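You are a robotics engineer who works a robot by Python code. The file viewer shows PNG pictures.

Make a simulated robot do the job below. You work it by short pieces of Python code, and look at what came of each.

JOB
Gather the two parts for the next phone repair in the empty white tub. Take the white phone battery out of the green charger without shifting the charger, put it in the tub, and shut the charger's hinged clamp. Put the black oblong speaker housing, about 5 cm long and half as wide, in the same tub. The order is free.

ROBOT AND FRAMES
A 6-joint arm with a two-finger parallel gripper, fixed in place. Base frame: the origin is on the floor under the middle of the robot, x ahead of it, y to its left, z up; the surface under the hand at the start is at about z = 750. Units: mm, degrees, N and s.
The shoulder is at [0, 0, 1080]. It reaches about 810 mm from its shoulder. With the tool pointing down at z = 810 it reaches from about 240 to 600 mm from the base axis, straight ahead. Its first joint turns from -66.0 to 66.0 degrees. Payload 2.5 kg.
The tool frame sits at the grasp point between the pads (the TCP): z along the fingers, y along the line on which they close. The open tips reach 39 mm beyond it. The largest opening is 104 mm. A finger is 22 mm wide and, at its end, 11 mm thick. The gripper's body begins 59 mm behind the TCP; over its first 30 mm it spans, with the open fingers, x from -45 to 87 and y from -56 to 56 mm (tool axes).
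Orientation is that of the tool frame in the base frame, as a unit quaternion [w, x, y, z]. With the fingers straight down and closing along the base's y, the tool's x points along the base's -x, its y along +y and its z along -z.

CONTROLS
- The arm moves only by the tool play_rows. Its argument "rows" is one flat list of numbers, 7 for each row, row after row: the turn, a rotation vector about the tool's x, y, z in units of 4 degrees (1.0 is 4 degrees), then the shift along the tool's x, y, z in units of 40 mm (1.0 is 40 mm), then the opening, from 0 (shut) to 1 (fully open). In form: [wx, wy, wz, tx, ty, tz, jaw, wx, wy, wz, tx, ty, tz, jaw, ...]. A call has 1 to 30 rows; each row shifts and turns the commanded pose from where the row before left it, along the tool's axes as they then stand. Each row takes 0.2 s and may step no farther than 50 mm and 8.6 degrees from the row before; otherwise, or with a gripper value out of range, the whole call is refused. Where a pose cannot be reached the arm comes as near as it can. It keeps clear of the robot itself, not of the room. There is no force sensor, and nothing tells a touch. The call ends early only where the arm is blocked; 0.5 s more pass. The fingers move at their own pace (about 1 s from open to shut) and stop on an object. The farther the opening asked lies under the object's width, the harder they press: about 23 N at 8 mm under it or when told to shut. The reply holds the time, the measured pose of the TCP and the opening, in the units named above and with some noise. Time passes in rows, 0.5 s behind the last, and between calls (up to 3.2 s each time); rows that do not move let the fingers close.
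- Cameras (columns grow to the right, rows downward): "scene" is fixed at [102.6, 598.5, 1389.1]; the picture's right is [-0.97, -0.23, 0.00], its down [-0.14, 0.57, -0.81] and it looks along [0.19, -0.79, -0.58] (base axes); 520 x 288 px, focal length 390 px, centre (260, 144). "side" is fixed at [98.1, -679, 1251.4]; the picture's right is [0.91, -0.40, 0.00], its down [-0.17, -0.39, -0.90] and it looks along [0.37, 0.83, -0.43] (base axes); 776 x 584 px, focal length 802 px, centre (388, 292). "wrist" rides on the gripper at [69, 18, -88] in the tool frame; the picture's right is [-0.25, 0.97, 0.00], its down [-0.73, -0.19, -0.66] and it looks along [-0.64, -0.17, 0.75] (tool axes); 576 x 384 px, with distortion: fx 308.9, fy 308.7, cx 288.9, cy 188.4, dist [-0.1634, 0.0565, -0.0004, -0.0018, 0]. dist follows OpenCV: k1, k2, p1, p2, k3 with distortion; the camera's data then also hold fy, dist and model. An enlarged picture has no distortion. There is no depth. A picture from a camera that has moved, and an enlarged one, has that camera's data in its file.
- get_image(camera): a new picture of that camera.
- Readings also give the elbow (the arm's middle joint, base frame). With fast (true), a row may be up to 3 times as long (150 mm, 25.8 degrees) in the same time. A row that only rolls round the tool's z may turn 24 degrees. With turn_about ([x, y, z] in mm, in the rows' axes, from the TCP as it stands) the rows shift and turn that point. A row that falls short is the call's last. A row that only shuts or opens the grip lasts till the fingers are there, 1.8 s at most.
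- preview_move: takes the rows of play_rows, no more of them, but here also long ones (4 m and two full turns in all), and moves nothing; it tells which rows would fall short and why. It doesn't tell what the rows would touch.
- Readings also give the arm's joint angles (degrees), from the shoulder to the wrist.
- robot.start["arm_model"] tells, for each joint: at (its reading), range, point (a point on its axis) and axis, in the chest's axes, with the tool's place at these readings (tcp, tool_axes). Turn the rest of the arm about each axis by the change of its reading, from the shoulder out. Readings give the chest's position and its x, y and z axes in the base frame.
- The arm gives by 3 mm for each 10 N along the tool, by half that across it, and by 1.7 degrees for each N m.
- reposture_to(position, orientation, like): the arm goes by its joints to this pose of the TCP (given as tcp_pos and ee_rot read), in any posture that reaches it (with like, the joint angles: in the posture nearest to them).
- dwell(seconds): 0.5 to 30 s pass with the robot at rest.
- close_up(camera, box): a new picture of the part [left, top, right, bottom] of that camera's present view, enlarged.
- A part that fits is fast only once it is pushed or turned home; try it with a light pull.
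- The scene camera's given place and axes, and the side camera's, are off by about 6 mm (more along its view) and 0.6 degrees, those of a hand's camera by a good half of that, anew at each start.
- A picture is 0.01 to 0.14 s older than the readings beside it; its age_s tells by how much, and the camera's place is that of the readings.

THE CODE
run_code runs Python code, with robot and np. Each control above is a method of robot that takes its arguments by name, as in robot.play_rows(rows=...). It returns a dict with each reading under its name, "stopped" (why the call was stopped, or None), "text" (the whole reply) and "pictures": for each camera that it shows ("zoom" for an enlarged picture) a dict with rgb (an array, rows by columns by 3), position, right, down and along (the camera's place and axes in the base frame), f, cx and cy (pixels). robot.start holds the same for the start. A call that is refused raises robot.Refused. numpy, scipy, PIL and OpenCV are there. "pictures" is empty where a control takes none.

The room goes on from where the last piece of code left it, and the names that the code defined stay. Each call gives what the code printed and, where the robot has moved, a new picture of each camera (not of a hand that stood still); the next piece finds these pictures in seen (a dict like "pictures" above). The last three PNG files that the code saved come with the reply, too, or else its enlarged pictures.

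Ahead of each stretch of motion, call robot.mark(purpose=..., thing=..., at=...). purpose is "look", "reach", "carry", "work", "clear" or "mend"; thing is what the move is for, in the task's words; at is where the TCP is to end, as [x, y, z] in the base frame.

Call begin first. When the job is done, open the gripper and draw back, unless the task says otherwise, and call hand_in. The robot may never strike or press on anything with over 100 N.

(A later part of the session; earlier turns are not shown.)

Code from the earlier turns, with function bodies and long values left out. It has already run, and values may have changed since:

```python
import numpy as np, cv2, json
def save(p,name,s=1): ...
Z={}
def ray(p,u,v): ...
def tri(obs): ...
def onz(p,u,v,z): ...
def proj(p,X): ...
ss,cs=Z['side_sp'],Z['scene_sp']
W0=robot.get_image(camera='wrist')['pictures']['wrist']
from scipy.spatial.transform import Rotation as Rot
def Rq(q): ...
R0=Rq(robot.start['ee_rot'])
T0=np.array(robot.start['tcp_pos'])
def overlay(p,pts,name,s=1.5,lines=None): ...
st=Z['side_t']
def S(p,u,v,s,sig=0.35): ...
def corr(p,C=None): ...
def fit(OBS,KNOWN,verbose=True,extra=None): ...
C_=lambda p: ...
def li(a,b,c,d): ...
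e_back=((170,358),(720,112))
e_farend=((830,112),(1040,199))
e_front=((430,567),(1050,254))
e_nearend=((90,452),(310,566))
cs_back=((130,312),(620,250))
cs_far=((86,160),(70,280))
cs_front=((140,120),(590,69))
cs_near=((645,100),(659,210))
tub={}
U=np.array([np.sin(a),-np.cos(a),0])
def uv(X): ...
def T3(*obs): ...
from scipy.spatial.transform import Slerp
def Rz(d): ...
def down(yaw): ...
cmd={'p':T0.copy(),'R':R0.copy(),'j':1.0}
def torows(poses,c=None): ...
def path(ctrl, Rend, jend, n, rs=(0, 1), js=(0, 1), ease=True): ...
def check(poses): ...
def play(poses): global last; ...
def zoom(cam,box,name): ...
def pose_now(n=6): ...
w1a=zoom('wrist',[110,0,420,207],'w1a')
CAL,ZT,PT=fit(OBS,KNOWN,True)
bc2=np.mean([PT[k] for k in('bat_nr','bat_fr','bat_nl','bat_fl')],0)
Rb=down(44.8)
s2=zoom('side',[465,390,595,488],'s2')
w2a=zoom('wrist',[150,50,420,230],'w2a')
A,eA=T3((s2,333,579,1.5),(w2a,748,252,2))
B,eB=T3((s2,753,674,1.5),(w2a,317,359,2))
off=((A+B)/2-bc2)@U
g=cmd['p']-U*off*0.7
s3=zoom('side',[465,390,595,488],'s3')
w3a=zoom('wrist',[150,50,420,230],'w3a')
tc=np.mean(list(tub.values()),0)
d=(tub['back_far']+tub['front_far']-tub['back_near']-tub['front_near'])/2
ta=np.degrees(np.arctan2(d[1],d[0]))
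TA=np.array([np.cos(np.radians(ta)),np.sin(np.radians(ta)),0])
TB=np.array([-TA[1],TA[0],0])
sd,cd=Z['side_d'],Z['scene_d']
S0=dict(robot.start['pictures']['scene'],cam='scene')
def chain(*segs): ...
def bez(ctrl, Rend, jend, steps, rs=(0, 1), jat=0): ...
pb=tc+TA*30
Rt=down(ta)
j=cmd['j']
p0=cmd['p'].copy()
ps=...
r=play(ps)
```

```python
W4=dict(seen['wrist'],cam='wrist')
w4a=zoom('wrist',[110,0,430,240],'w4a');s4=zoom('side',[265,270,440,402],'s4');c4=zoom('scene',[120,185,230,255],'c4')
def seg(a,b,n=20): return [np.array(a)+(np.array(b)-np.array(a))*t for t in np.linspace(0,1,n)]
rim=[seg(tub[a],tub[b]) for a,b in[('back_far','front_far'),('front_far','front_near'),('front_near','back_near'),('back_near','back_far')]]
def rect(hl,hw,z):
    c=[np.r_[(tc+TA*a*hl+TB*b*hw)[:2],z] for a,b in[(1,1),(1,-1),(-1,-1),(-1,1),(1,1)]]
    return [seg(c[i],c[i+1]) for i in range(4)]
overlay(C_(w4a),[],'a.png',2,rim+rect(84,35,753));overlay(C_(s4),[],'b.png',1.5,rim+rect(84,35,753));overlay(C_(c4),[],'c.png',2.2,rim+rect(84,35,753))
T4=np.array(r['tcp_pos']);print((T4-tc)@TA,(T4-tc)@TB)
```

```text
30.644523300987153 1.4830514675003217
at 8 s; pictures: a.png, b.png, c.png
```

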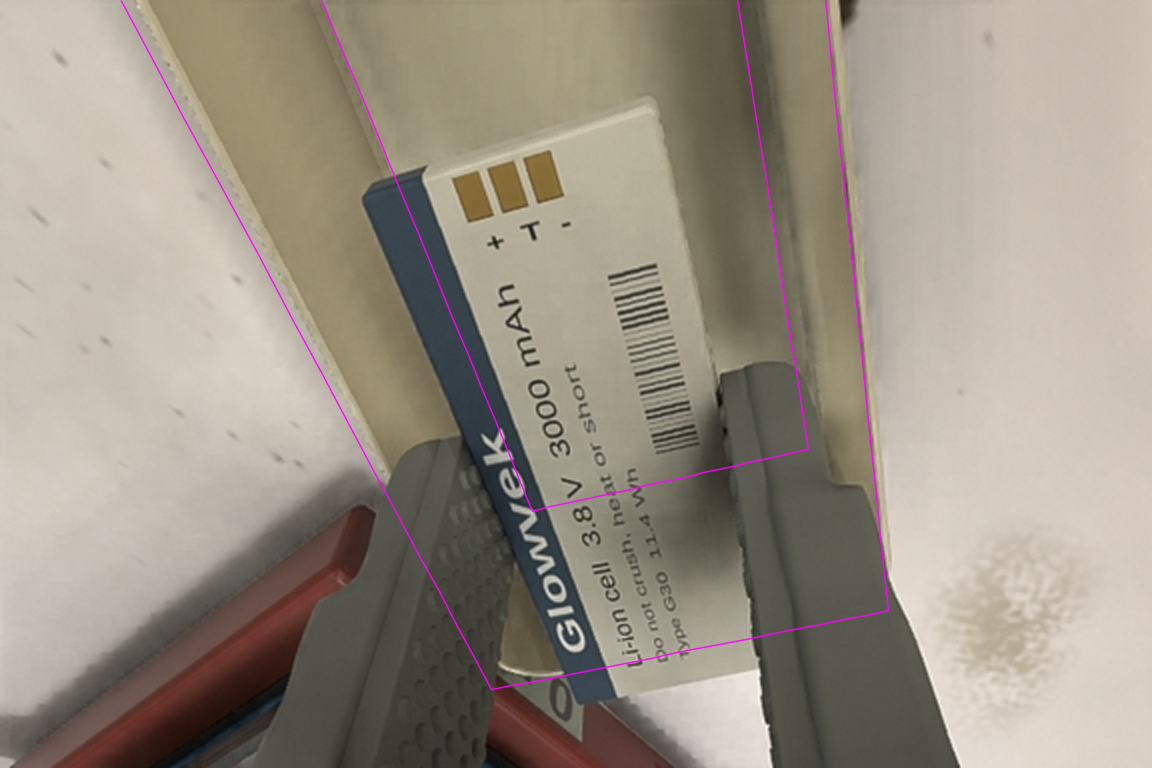

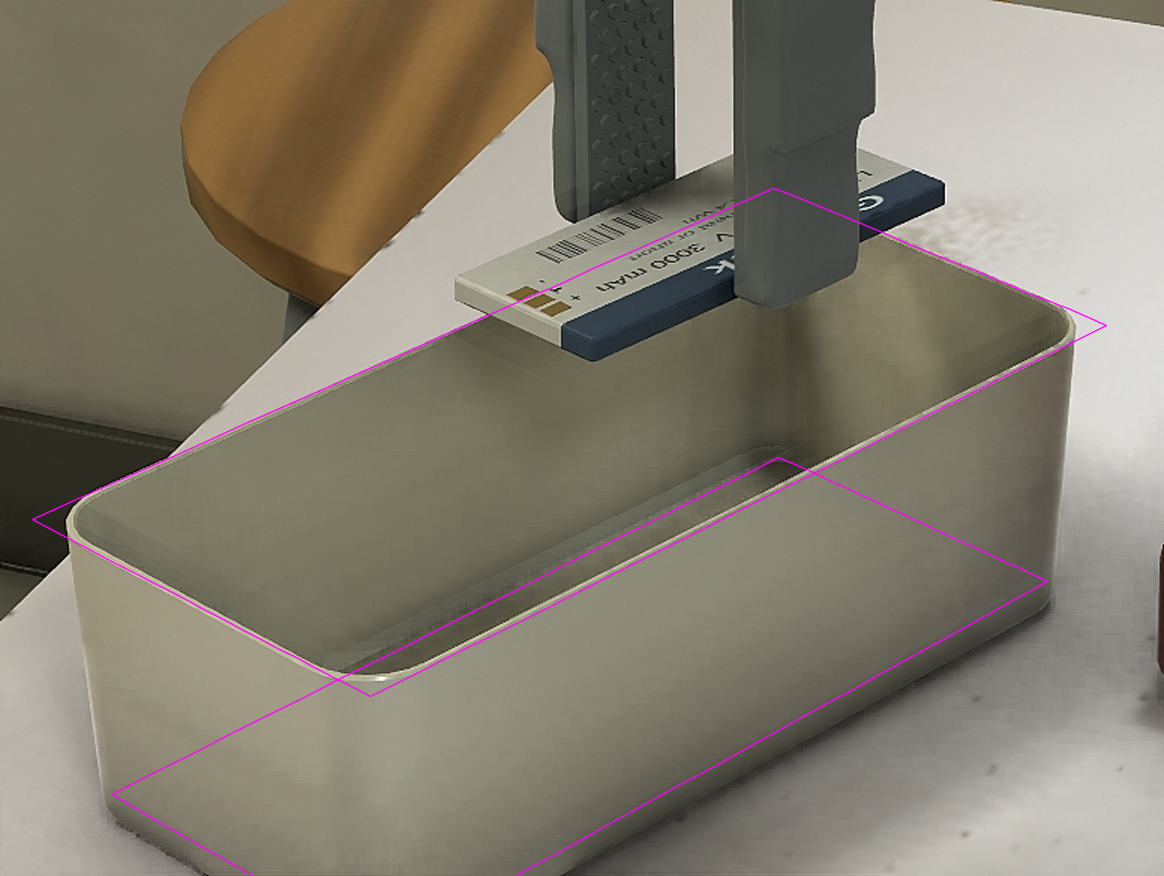

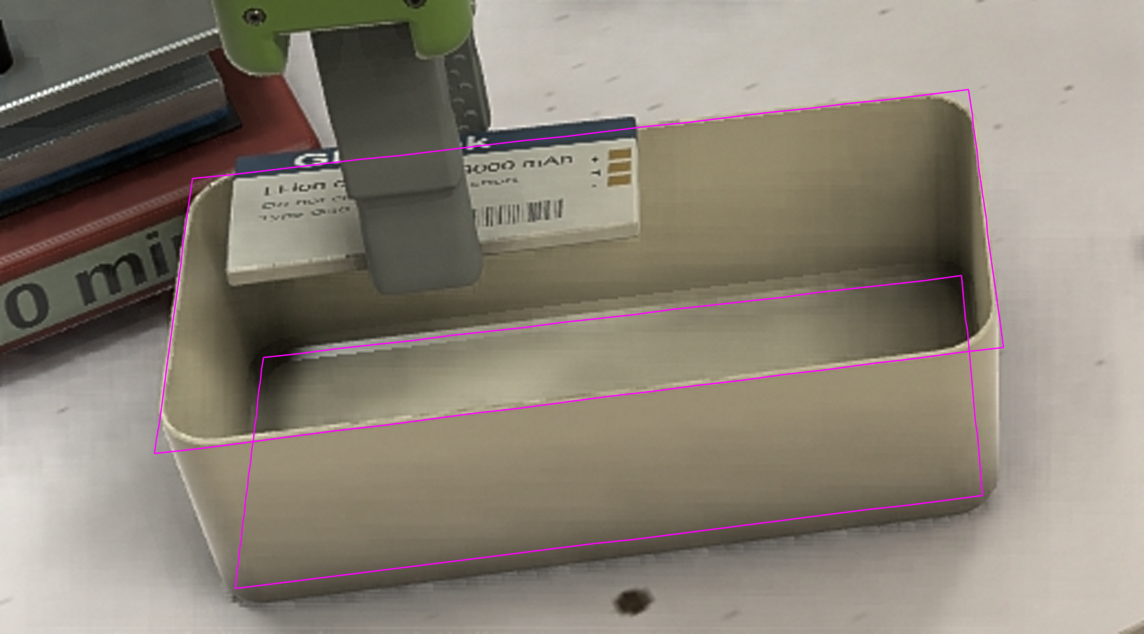

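```python
p0=cmd['p'].copy();j=cmd['j']
ps=[(np.r_[p0[:2],z],Rt,j) for z in(848,830,811,796,787,782.5,780.3)]
robot.mark(purpose='carry',thing='white phone battery',at=[float(p0[0]),float(p0[1]),780.3])
r=play(ps)
w5=zoom('wrist',[110,0,430,240],'w5');c5=zoom('scene',[120,185,230,255],'c5')
overlay(C_(w5),[],'a.png',2,rect(84,35,753));save(c5,'b.png',2.2)
```

```text
t 9.6 tcp [429.6, 102.1, 781.0] err [0.5 1.7 0.7] roterr [ 0.25 -0.07  0.  ] w 35.5 stopped None [-13.2, 60.2, 0.0, 94.2, -7.0, 29.5, -16.8]
at 10 s; pictures: scene, wrist, side, a.png, b.png
```

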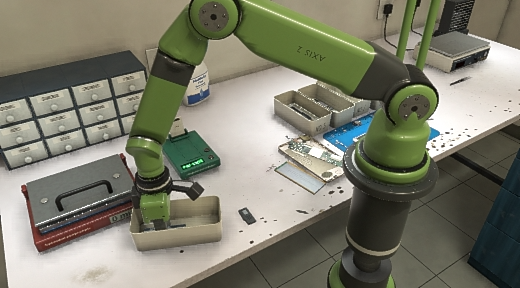

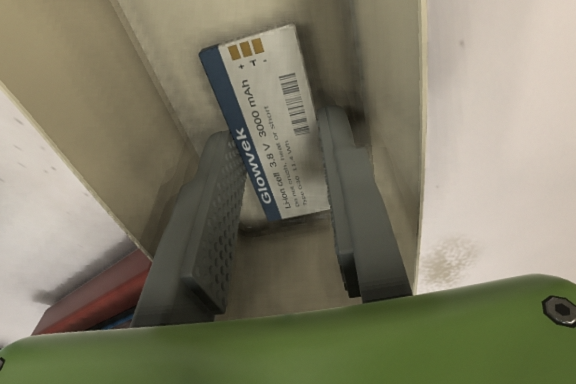

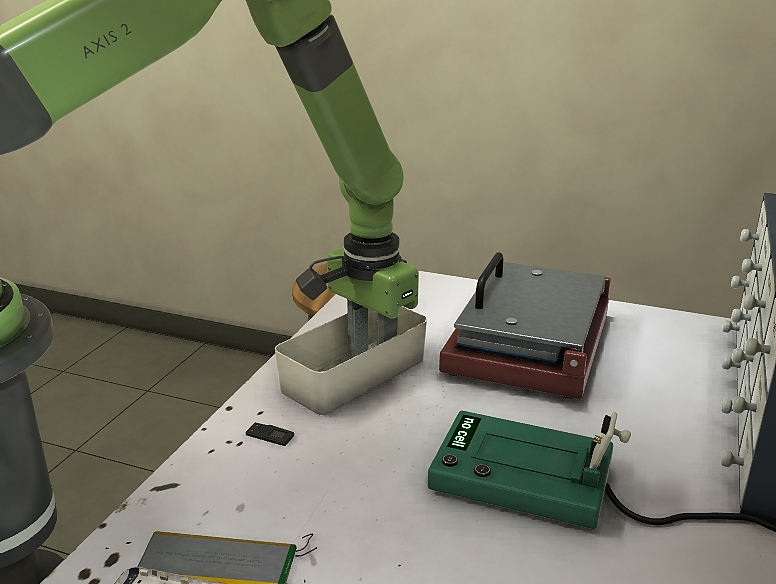

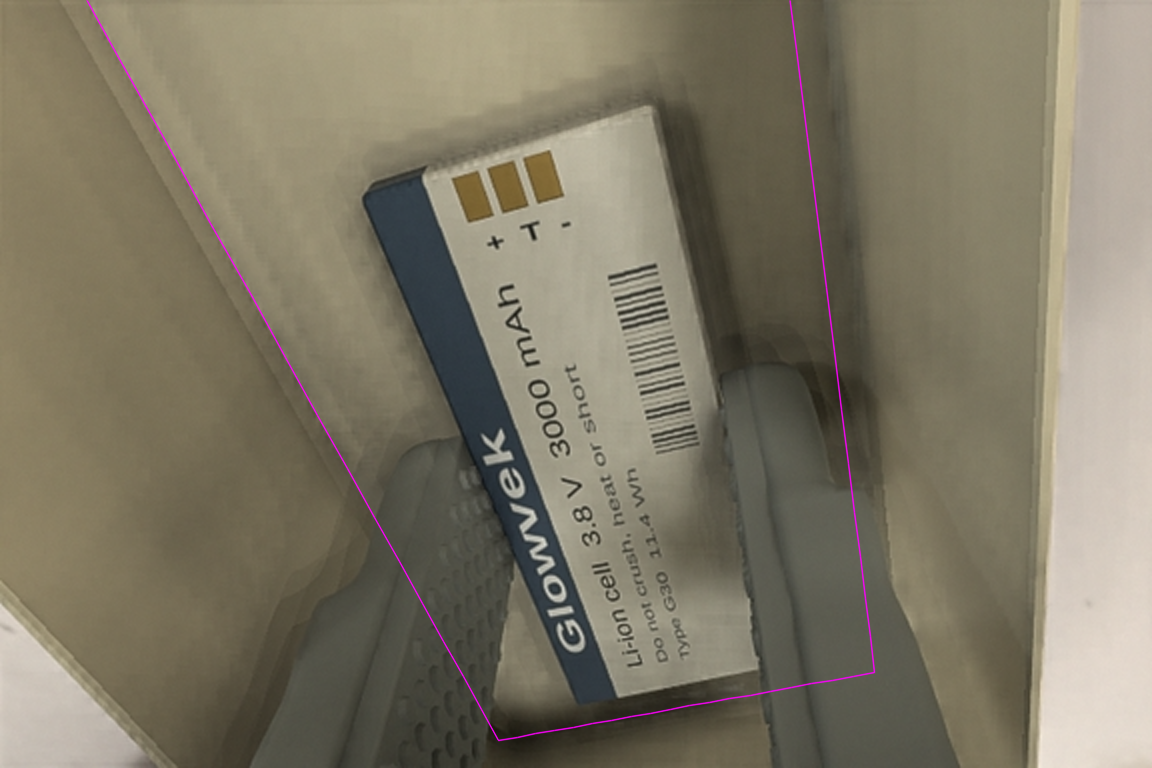

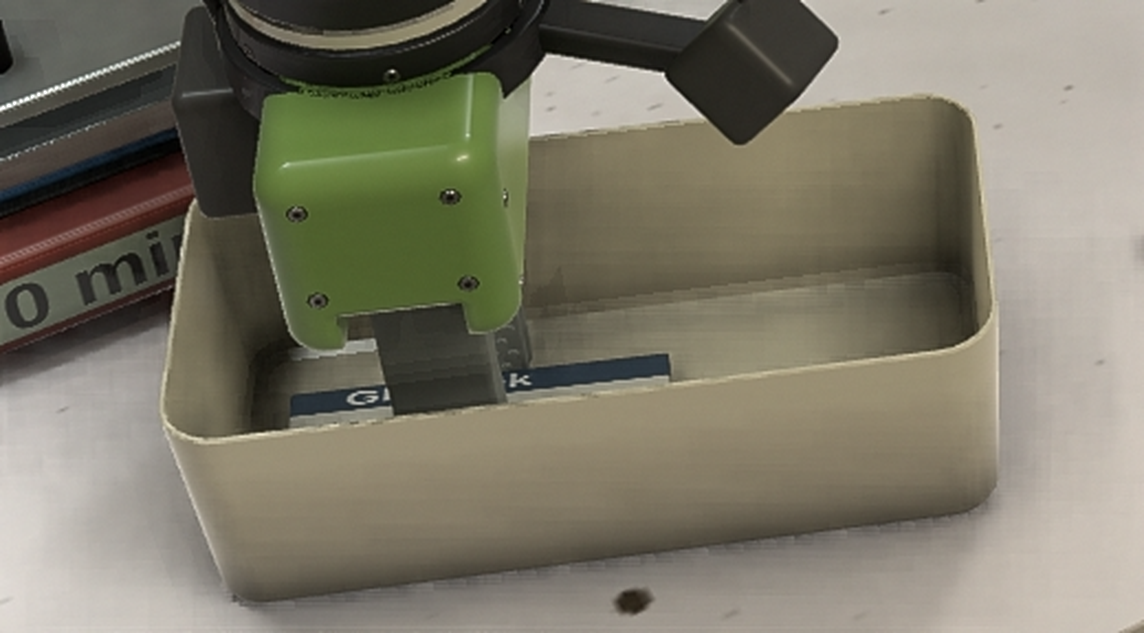

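```python
zs=PT['sp_mag'][2]-0.3
sA=(onz(C_(ss),198,240,zs)+onz(C_(cs),881/2,231/2,zs))/2;sB=(onz(C_(ss),455,309,zs)+onz(C_(cs),817/2,141/2,zs))/2
sD=onz(C_(ss),355,192,zs);sC=onz(C_(ss),515,243,zs)
sl_=(sB-sA)/np.linalg.norm(sB-sA);sn=np.array([-sl_[1],sl_[0],0]);ys=np.degrees(np.arctan2(sl_[1],sl_[0]))
wid=(sD-sA)@sn;spc=sA+sl_*23+sn*wid/2
print(sA,sB,sC,sD,ys,wid,(sD-sA)@sl_,spc)
p0=cmd['p'].copy();jo=42/104;Rs=down(ys)
robot.mark(purpose='clear',thing='white phone battery',at=[float(p0[0]),float(p0[1]),835.])
ps1=[(p0,Rt,jo),(p0+[0,0,1],Rt,jo),(p0+[0,0,9],Rt,jo),(p0+[0,0,28],Rt,jo),(p0+[0,0,55],Rt,jo)]
hv=np.array([spc[0],spc[1]-1,812])
ps=chain(lambda:ps1,lambda:bez([[p0[0]-5,p0[1]-2,885],[hv[0],hv[1],900],[hv[0],hv[1],880],hv],Rs,32/104,[26,28,28,28,27,26,24,22,18,13,7],rs=(0,.92),jat=3))
check(ps);print(np.array([p[0] for p in ps]).round(0))
```

```text
[249.1   23.35 755.1 ] [281.65 -12.8  755.1 ] [296.7   0.2 755.1] [277.   25.  755.1] -47.999655306496045 21.83770119586802 17.442686332098756 [272.6   13.56 755.1 ]
rows 16 max step 27.7 max turn 8.3
every row is in reach
[[429. 100. 780.]
 [429. 100. 781.]
 [429. 100. 789.]
 [429. 100. 808.]
 [429. 100. 835.]
 [416.  94. 856.]
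 [395.  82. 868.]
 [372.  69. 876.]
 [348.  55. 881.]
 [325.  42. 882.]
 [303.  30. 879.]
 [284.  19. 868.]
 [275.  14. 849.]
 [273.  13. 832.]
 [273.  13. 819.]
 [273.  13. 812.]]
at 10 s; pictures: scene, wrist, side
```

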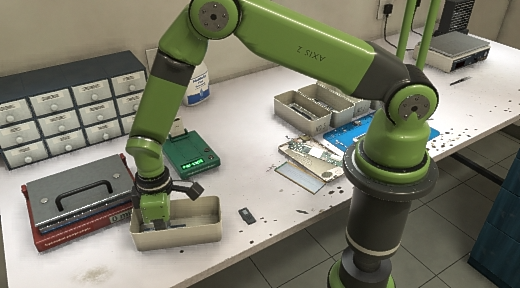

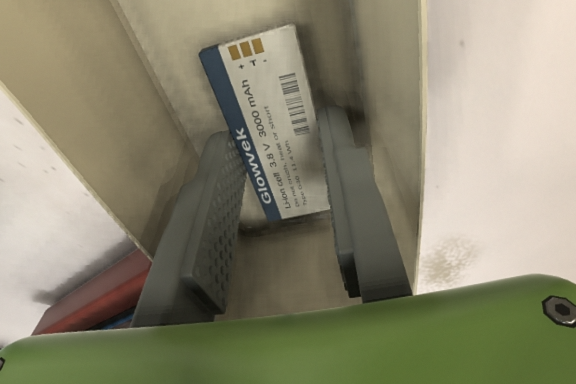

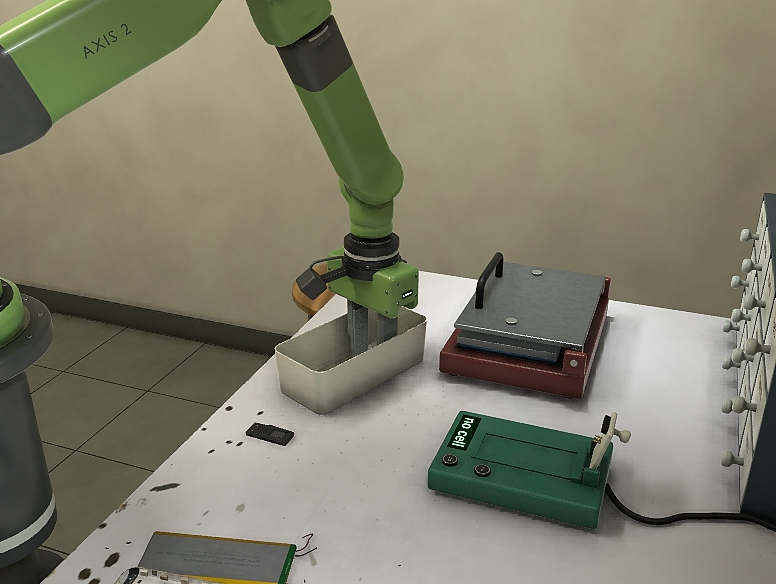

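```python
robot.mark(purpose='clear',thing='white phone battery',at=[float(p0[0]),float(p0[1]),781.3])
r=play(ps[:2])
if r['width']>39:
    robot.mark(purpose='reach',thing='black speaker housing',at=[float(spc[0]),float(spc[1]),777.])
    r=play(ps[2:])
    T6,R6,w6=np.array(r['tcp_pos']),Rq(r['ee_rot']),r['width']
    w6a=zoom('wrist',[170,0,410,200],'w6a');s6=zoom('side',[200,355,340,460],'s6')
    reach=lambda w:39-(104-w)*0.183
    tips=[T6+R6@np.array([x,y,reach(w6)]) for x in(-10.5,10.5) for y in(-w6/2-.9,w6/2+.9)]
    overlay(C_(w6a),tips+[sA,sB,sC,sD,PT['sp_pin1'],PT['sp_pin2'],PT['sp_mag']],'a.png',2);overlay(C_(s6),tips,'b.png',1.5)
```

```text
t 10.8 tcp [430.6, 101.2, 780.7] err [ 1.5  0.8 -0.6] roterr [ 0.25 -0.07  0.  ] w 42.0 stopped None [-13.2, 60.0, 0.0, 94.2, -7.1, 29.6, -16.8]
t 14.3 tcp [271.8, 13.7, 812.1] err [-0.8  1.1  0.1] roterr [ 0.1  -0.05  0.2 ] w 31.6 stopped None [-2.8, 45.6, 0.0, 136.5, 0.8, -2.6, 51.1]
at 14 s; pictures: scene, wrist, side, a.png, b.png
```

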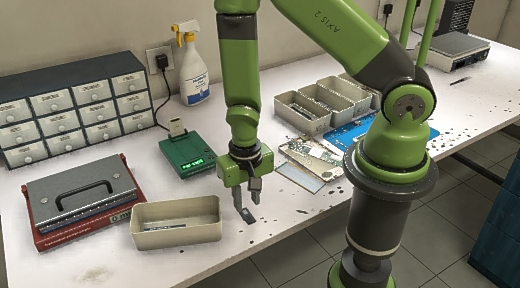

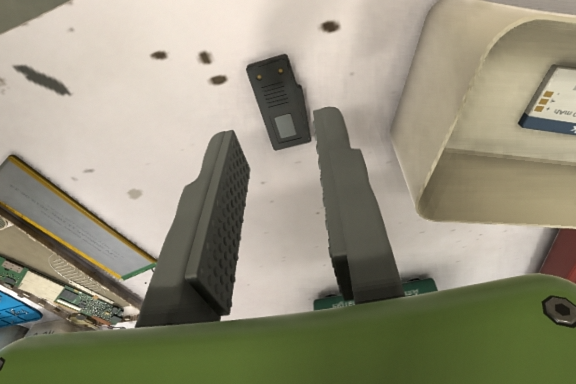

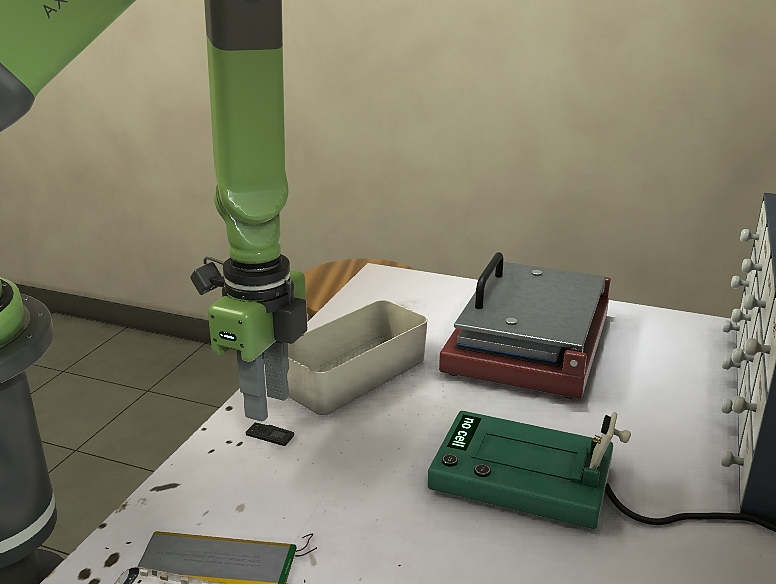

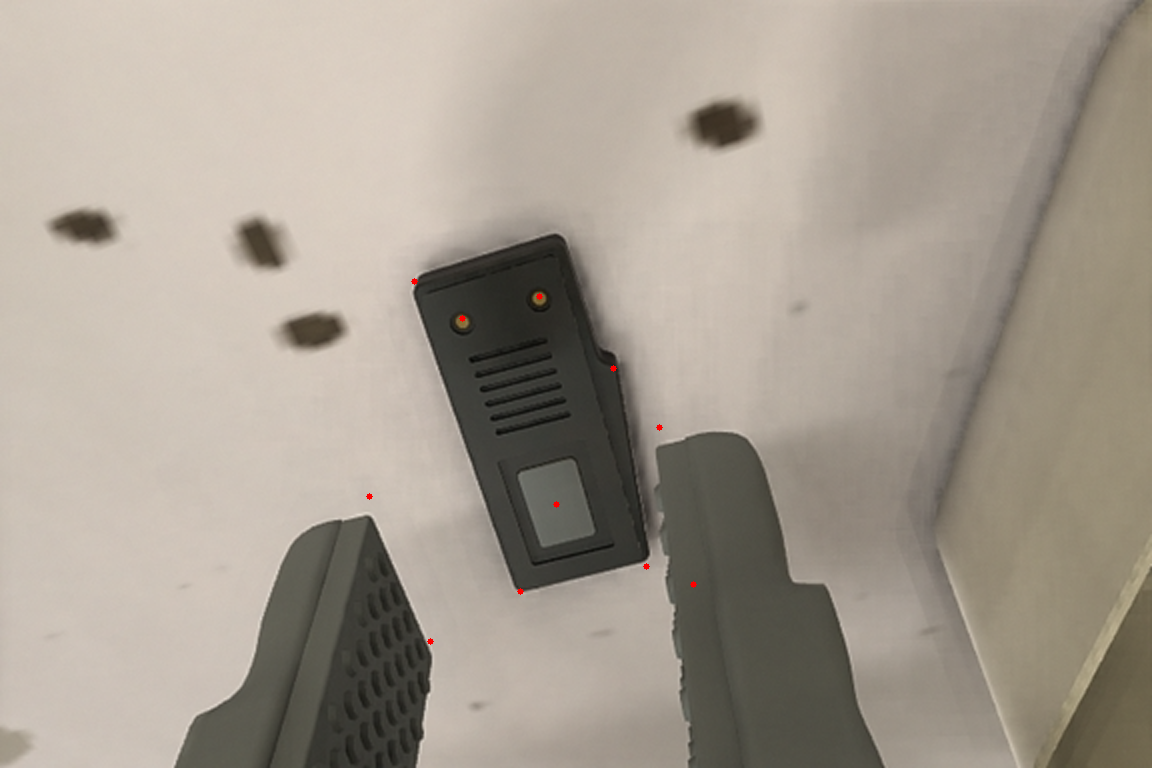

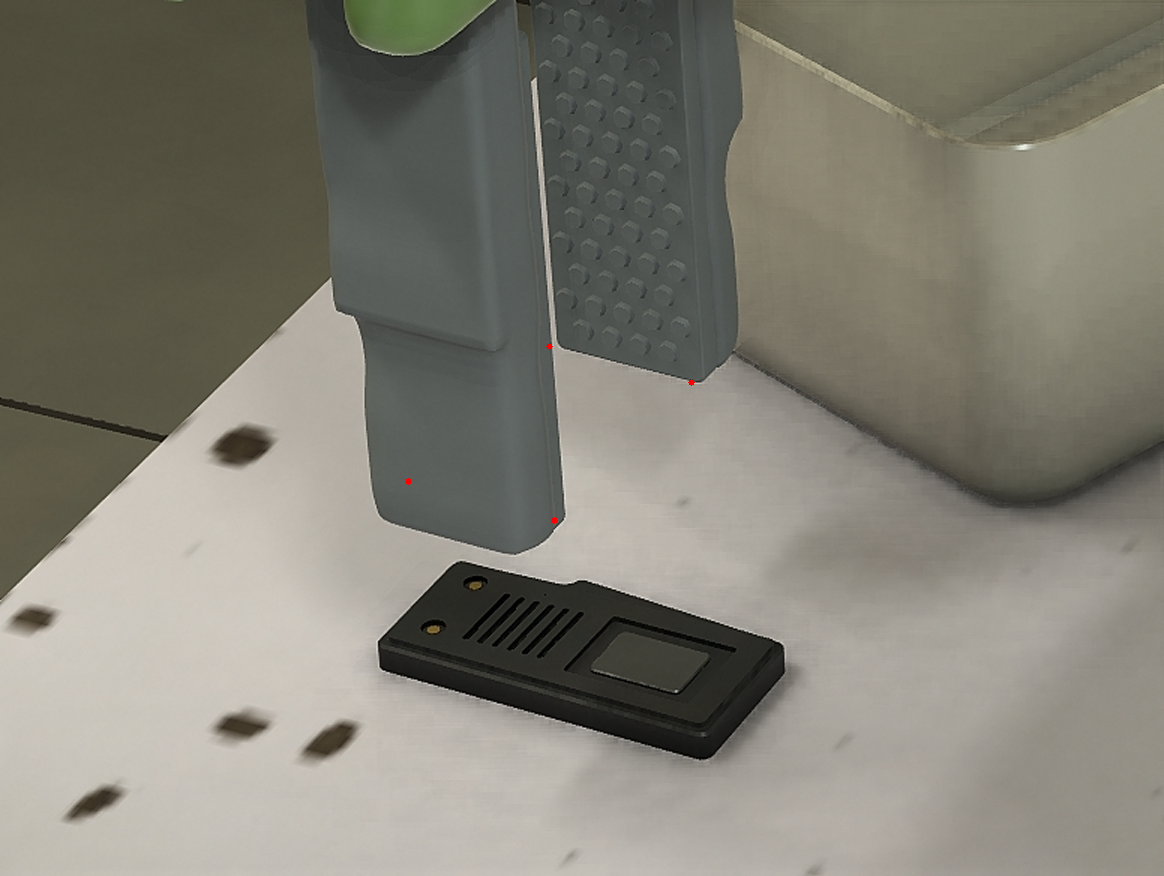

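```python
for nm,o in {'+y+x':[(s6,560,347,1.5),(w6a,657,446,2)],'-y-x':[(s6,565,518,1.5),(w6a,432,657,2)]}.items():
    X,e=T3(*o);print(nm,X,e,R6.T@(X-T6))
def tipz(p,u,v,T,R,x):
    o,d=ray(C_(p),u/2,v/2);o=R.T@(o-T);d=R.T@d;return (o+d*(x-o[0])/d[0]).round(2)
def camT(p):  # tool pose implied by the nominal camera mount
    B=np.array([p['right'],p['down'],p['along']]).T;B0=np.array([W0['right'],W0['down'],W0['along']]).T
    R=B@B0.T@R0;return np.array(p['position'])-R@(R0.T@(W0['position']-T0)),R
for w,p,a,b in[(104,W0,(791,156),(331,267)),(49.4,w1a,(823,405),(414,504)),(43,w2a,(748,252),(317,359)),(35.5,w3a,(705,272),(349,355)),(31.6,w6a,(657,446),(371,515))]:
    T,R=camT(p);print(w,tipz(p,*a,T,R,10.5),tipz(p,*b,T,R,10.5))
for n,o in {'pin1':[(s6,433,629,1.5),(w6a,462,322,2),(cs,861,222,2)],'pin2':[(s6,475,585,1.5),(w6a,539,299,2),(cs,834,233,2)],'spot':[(s6,683,502,1.5),(w6a,797,307,2)],'spot3':[(s6,330,740,1.5),(w6a,313,330,2),(cs,917,214,2)]}.items(): print(n,T3(*o))
```

```text
+y+x [278.   30.9 787. ] [0.0, 0.0] [ 8.56 16.1  25.14]
-y-x [267.5  -6.8 787.3] [0.0, 0.0] [-12.32 -17.    24.76]
104 [10.5  52.15 38.79] [ 10.5  -52.24  38.86]
49.4 [10.5  25.18 29.24] [ 10.5  -25.23  29.06]
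43 [10.5  22.21 28.22] [ 10.5  -22.06  27.43]
35.5 [10.5  17.86 26.28] [ 10.5  -18.48  26.67]
31.6 [10.5  16.43 26.04] [ 10.5  -16.45  25.84]
pin1 (array([256.4,  21.7, 755.4]), [0.1, 0.3, 0.2])
pin2 (array([264. ,  28.9, 755.5]), [0.1, 0.2, 0.1])
spot (array([295.7,  42.2, 751.1]), [0.2, 0.2])
spot3 (array([239.5,   9.9, 751.1]), [0.1, 0.3, 0.3])
at 14 s; pictures: none, as the robot has not moved
```

```python
Tm=np.mean([T6,camT(w6a)[0],camT(seen['wrist'])[0]],0);print(Tm,camT(w6a)[0])
dxy=(spc-Tm)*[1,1,0];print(dxy)
p0=cmd['p']+dxy;j=28.3/104
ps=[(np.r_[p0[:2],z],Rs,j) for z in(805,793,784,779.3,777.2)]
robot.mark(purpose='reach',thing='black speaker housing',at=[float(spc[0]),float(spc[1]),777.2])
r=play(ps)
w7a=zoom('wrist',[170,40,410,220],'w7a');s7=zoom('side',[205,375,335,473],'s7')
save(w7a,'a.png',2);save(s7,'b.png',1.5);print(camT(w7a)[0])
```

```text
[272.38  12.88 813.24] [272.68  12.47 813.81]
[ 0.22  0.68 -0.  ]
t 15.8 tcp [273.4, 13.2, 777.0] err [ 0.6 -0.  -0.2] roterr [ 0.1  -0.05  0.2 ] w 28.8 stopped None [-3.0, 53.1, 0.0, 134.2, 2.2, -8.6, 53.0]
[271.07  14.89 776.73]
at 16 s; pictures: scene, wrist, side, a.png, b.png
```

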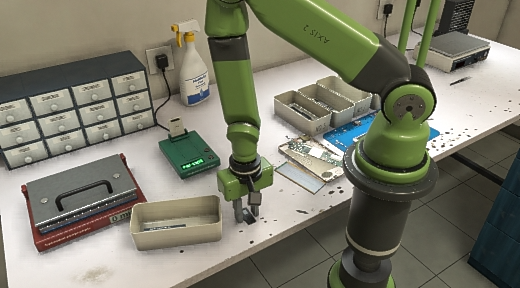

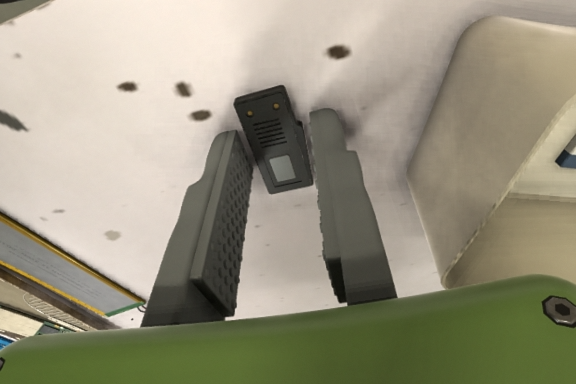

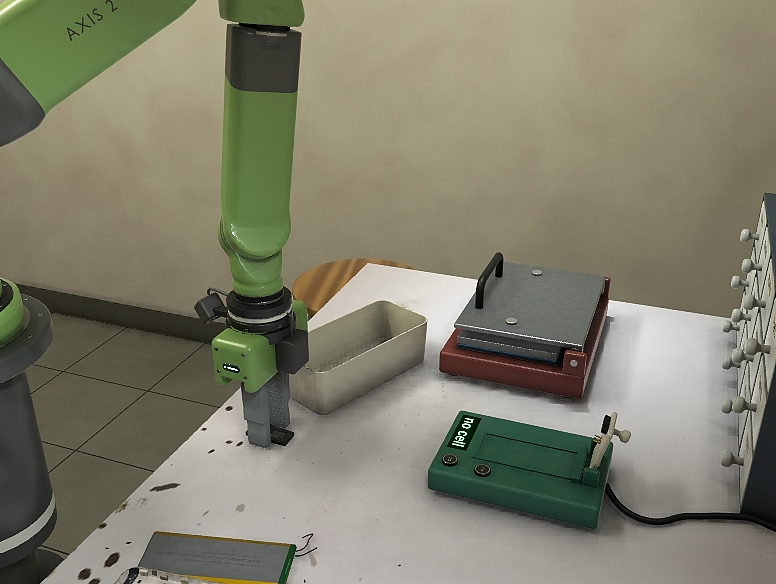

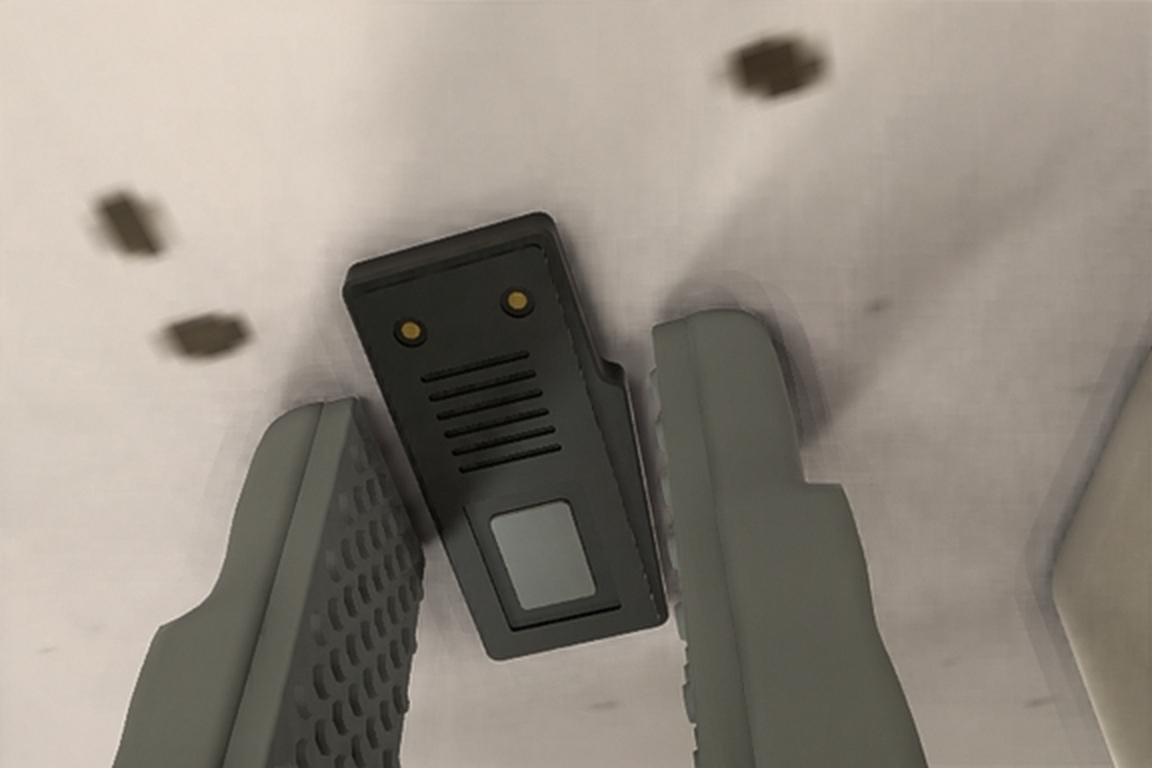

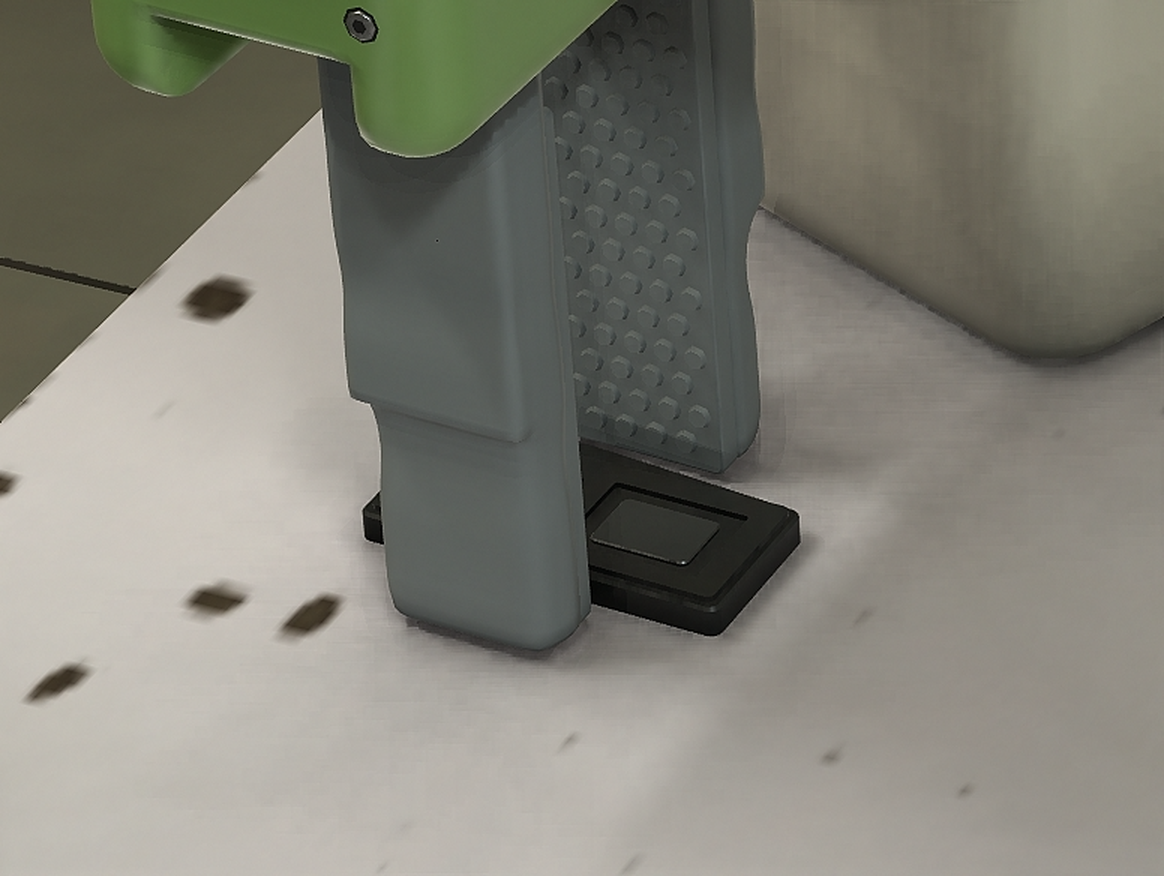

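```python
print(T3((s7,591,612,1.5),(w7a,424,558,2)),T3((s7,684,563,1.5),(w7a,527,610,2)))
p0=cmd['p'].copy();j=15/104
ps=[(p0+[0,0,-0.8],Rs,j),(p0+[0,0,-1.6],Rs,j),(p0+[0,0,-1.6],Rs,j)]
robot.mark(purpose='reach',thing='black speaker housing',at=[float(spc[0]),float(spc[1]),775.6])
r=play(ps)
w8a=zoom('wrist',[170,40,410,220],'w8a');s8=zoom('side',[205,375,335,473],'s8')
save(w8a,'a.png',2);save(s8,'b.png',1.5);print(camT(w8a)[0])
```

```text
(array([268.1,  -3.4, 751.2]), [1.4, 1.4]) (array([280.2,  -2.6, 754.1]), [1.1, 1.1])
t 17.0 tcp [273.5, 13.3, 776.8] err [0.7 0.1 1.2] roterr [ 0.16 -0.2   0.2 ] w 23.8 stopped None [-3.0, 53.1, 0.0, 134.3, 2.2, -8.9, 53.1]
[272.26  14.57 777.62]
at 17 s; pictures: scene, wrist, side, a.png, b.png
```

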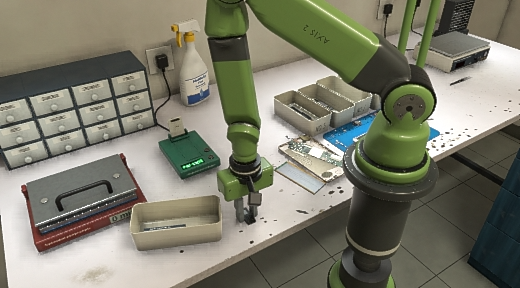

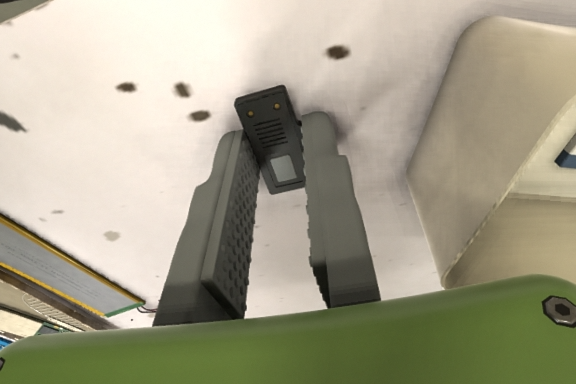

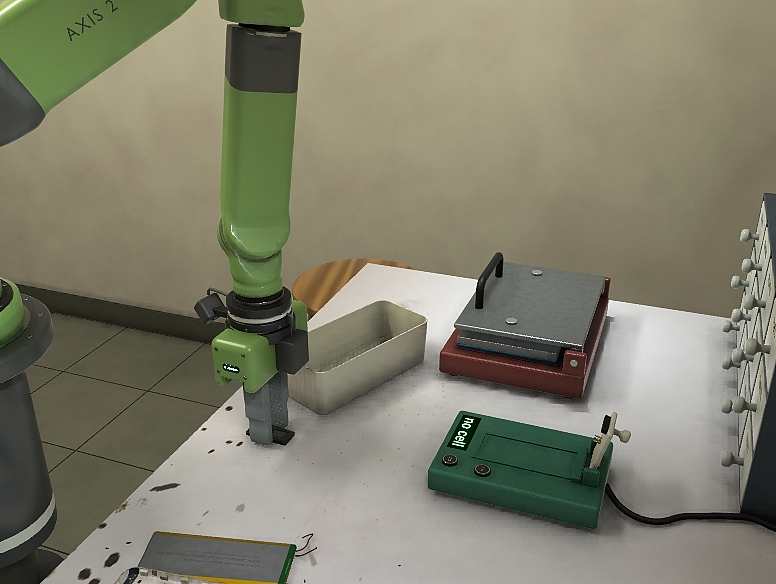

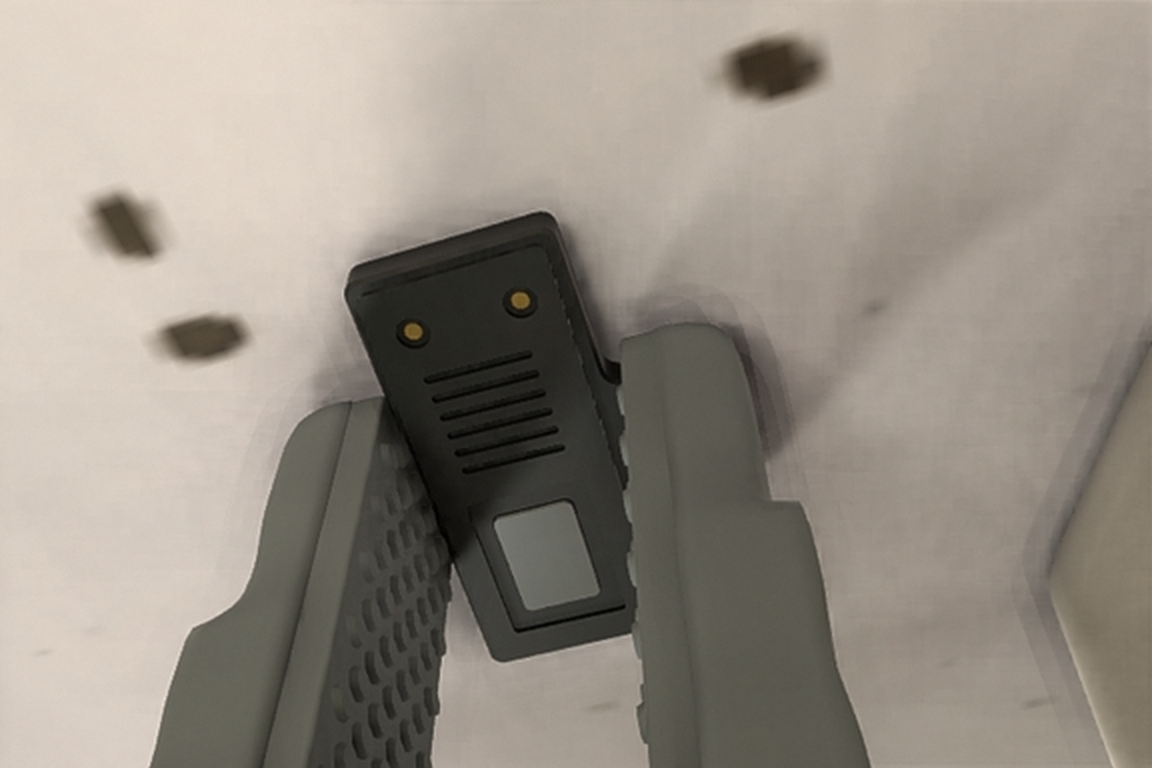

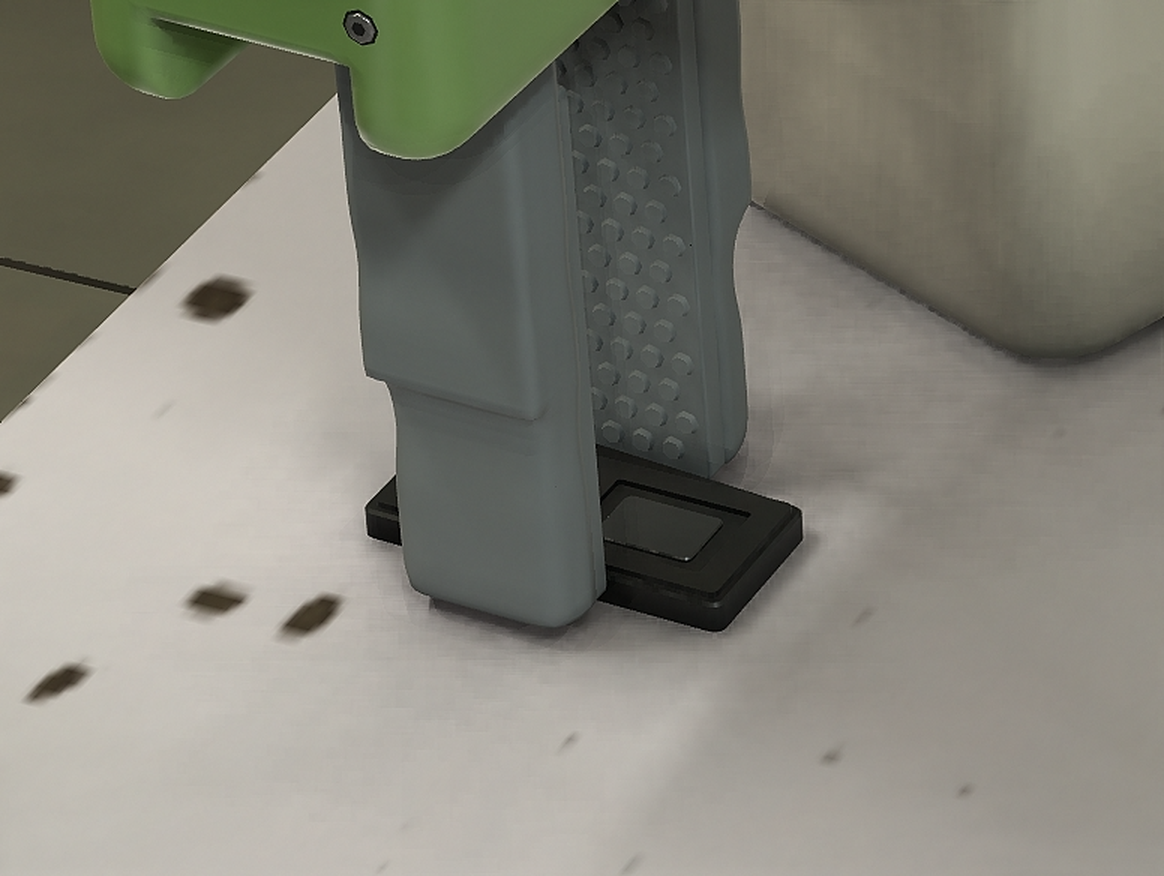

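```python
p0=cmd['p'].copy();j=cmd['j'];ps_=tc+TA*(-49)+TB*0.5
ps=chain(lambda:[(p0+[0,0,5],Rs,j),(p0+[0,0,18],Rs,j),(p0+[0,0,38],down(ys+3),j)],
  lambda:bez([[p0[0],p0[1],890],[ps_[0],ps_[1],895],[ps_[0],ps_[1],822]],Rt,j,[22,22,21,20,20,20,20,21,22],rs=(0,1)),
  lambda:[(np.r_[ps_[:2],z],Rt,j) for z in(804,790,782.5,779.0)])
# spread the turn evenly from the lift to the entry into the tub
yy=np.interp(np.arange(len(ps)),[0,1,2,3,10,11,15],[ys,ys+0.5,ys+5,ys+12.5,ta-2.0,ta,ta])
ps=[(p,down(y),j) for (p,_,_),y in zip(ps,yy)]
check(ps);print(np.array([[*p[0],(p[0]-tc)@TA,y] for p,y in zip(ps,yy)]).round(0))
```

```text
rows 16 max step 20.0 max turn 7.9
every row is in reach
[[ 273.   13.  781. -148.  -48.]
 [ 273.   13.  794. -148.  -47.]
 [ 273.   13.  814. -148.  -43.]
 [ 275.   15.  833. -145.  -35.]
 [ 282.   19.  851. -137.  -28.]
 [ 292.   27.  864. -124.  -20.]
 [ 306.   36.  872. -108.  -12.]
 [ 320.   46.  874.  -91.   -4.]
 [ 335.   56.  869.  -74.    4.]
 [ 346.   64.  858.  -60.   12.]
 [ 353.   69.  842.  -52.   20.]
 [ 356.   71.  822.  -49.   22.]
 [ 356.   71.  804.  -49.   22.]
 [ 356.   71.  790.  -49.   22.]
 [ 356.   71.  782.  -49.   22.]
 [ 356.   71.  779.  -49.   22.]]
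at 17 s; pictures: scene, wrist, side
```

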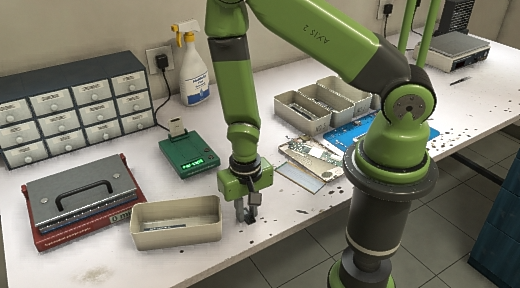

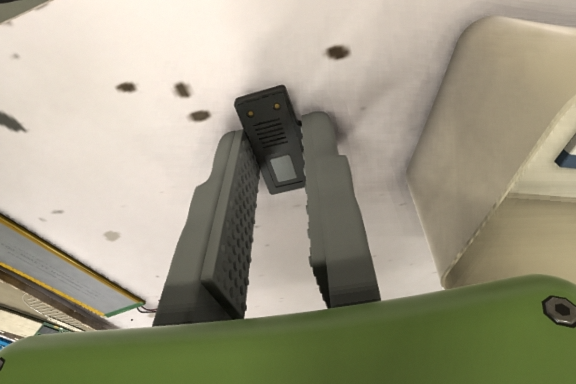

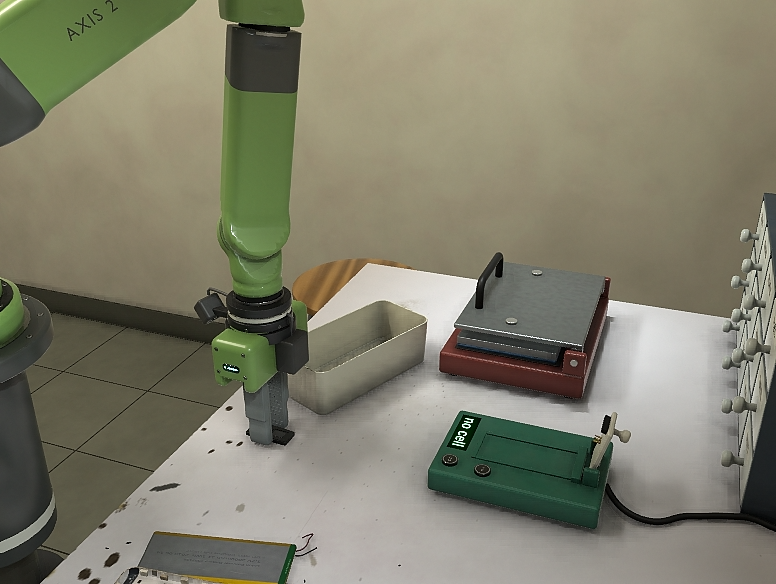

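```python
robot.mark(purpose='carry',thing='black speaker housing',at=[float(ps_[0]),float(ps_[1]),779.])
r=play(ps)
w9=zoom('wrist',[110,0,430,240],'w9');c9=zoom('scene',[120,185,230,255],'c9')
overlay(C_(w9),[],'a.png',2,rect(84,35,753));save(c9,'b.png',2.2);print(camT(w9)[0])
```

```text
t 20.6 tcp [353.7, 71.1, 779.2] err [-2.   0.   0.2] roterr [ 0.27 -0.18 -0.13] w 23.8 stopped None [-11.4, 54.9, 0.0, 114.8, -1.6, 11.8, -14.9]
[354.07  71.96 778.46]
at 21 s; pictures: scene, wrist, side, a.png, b.png
```

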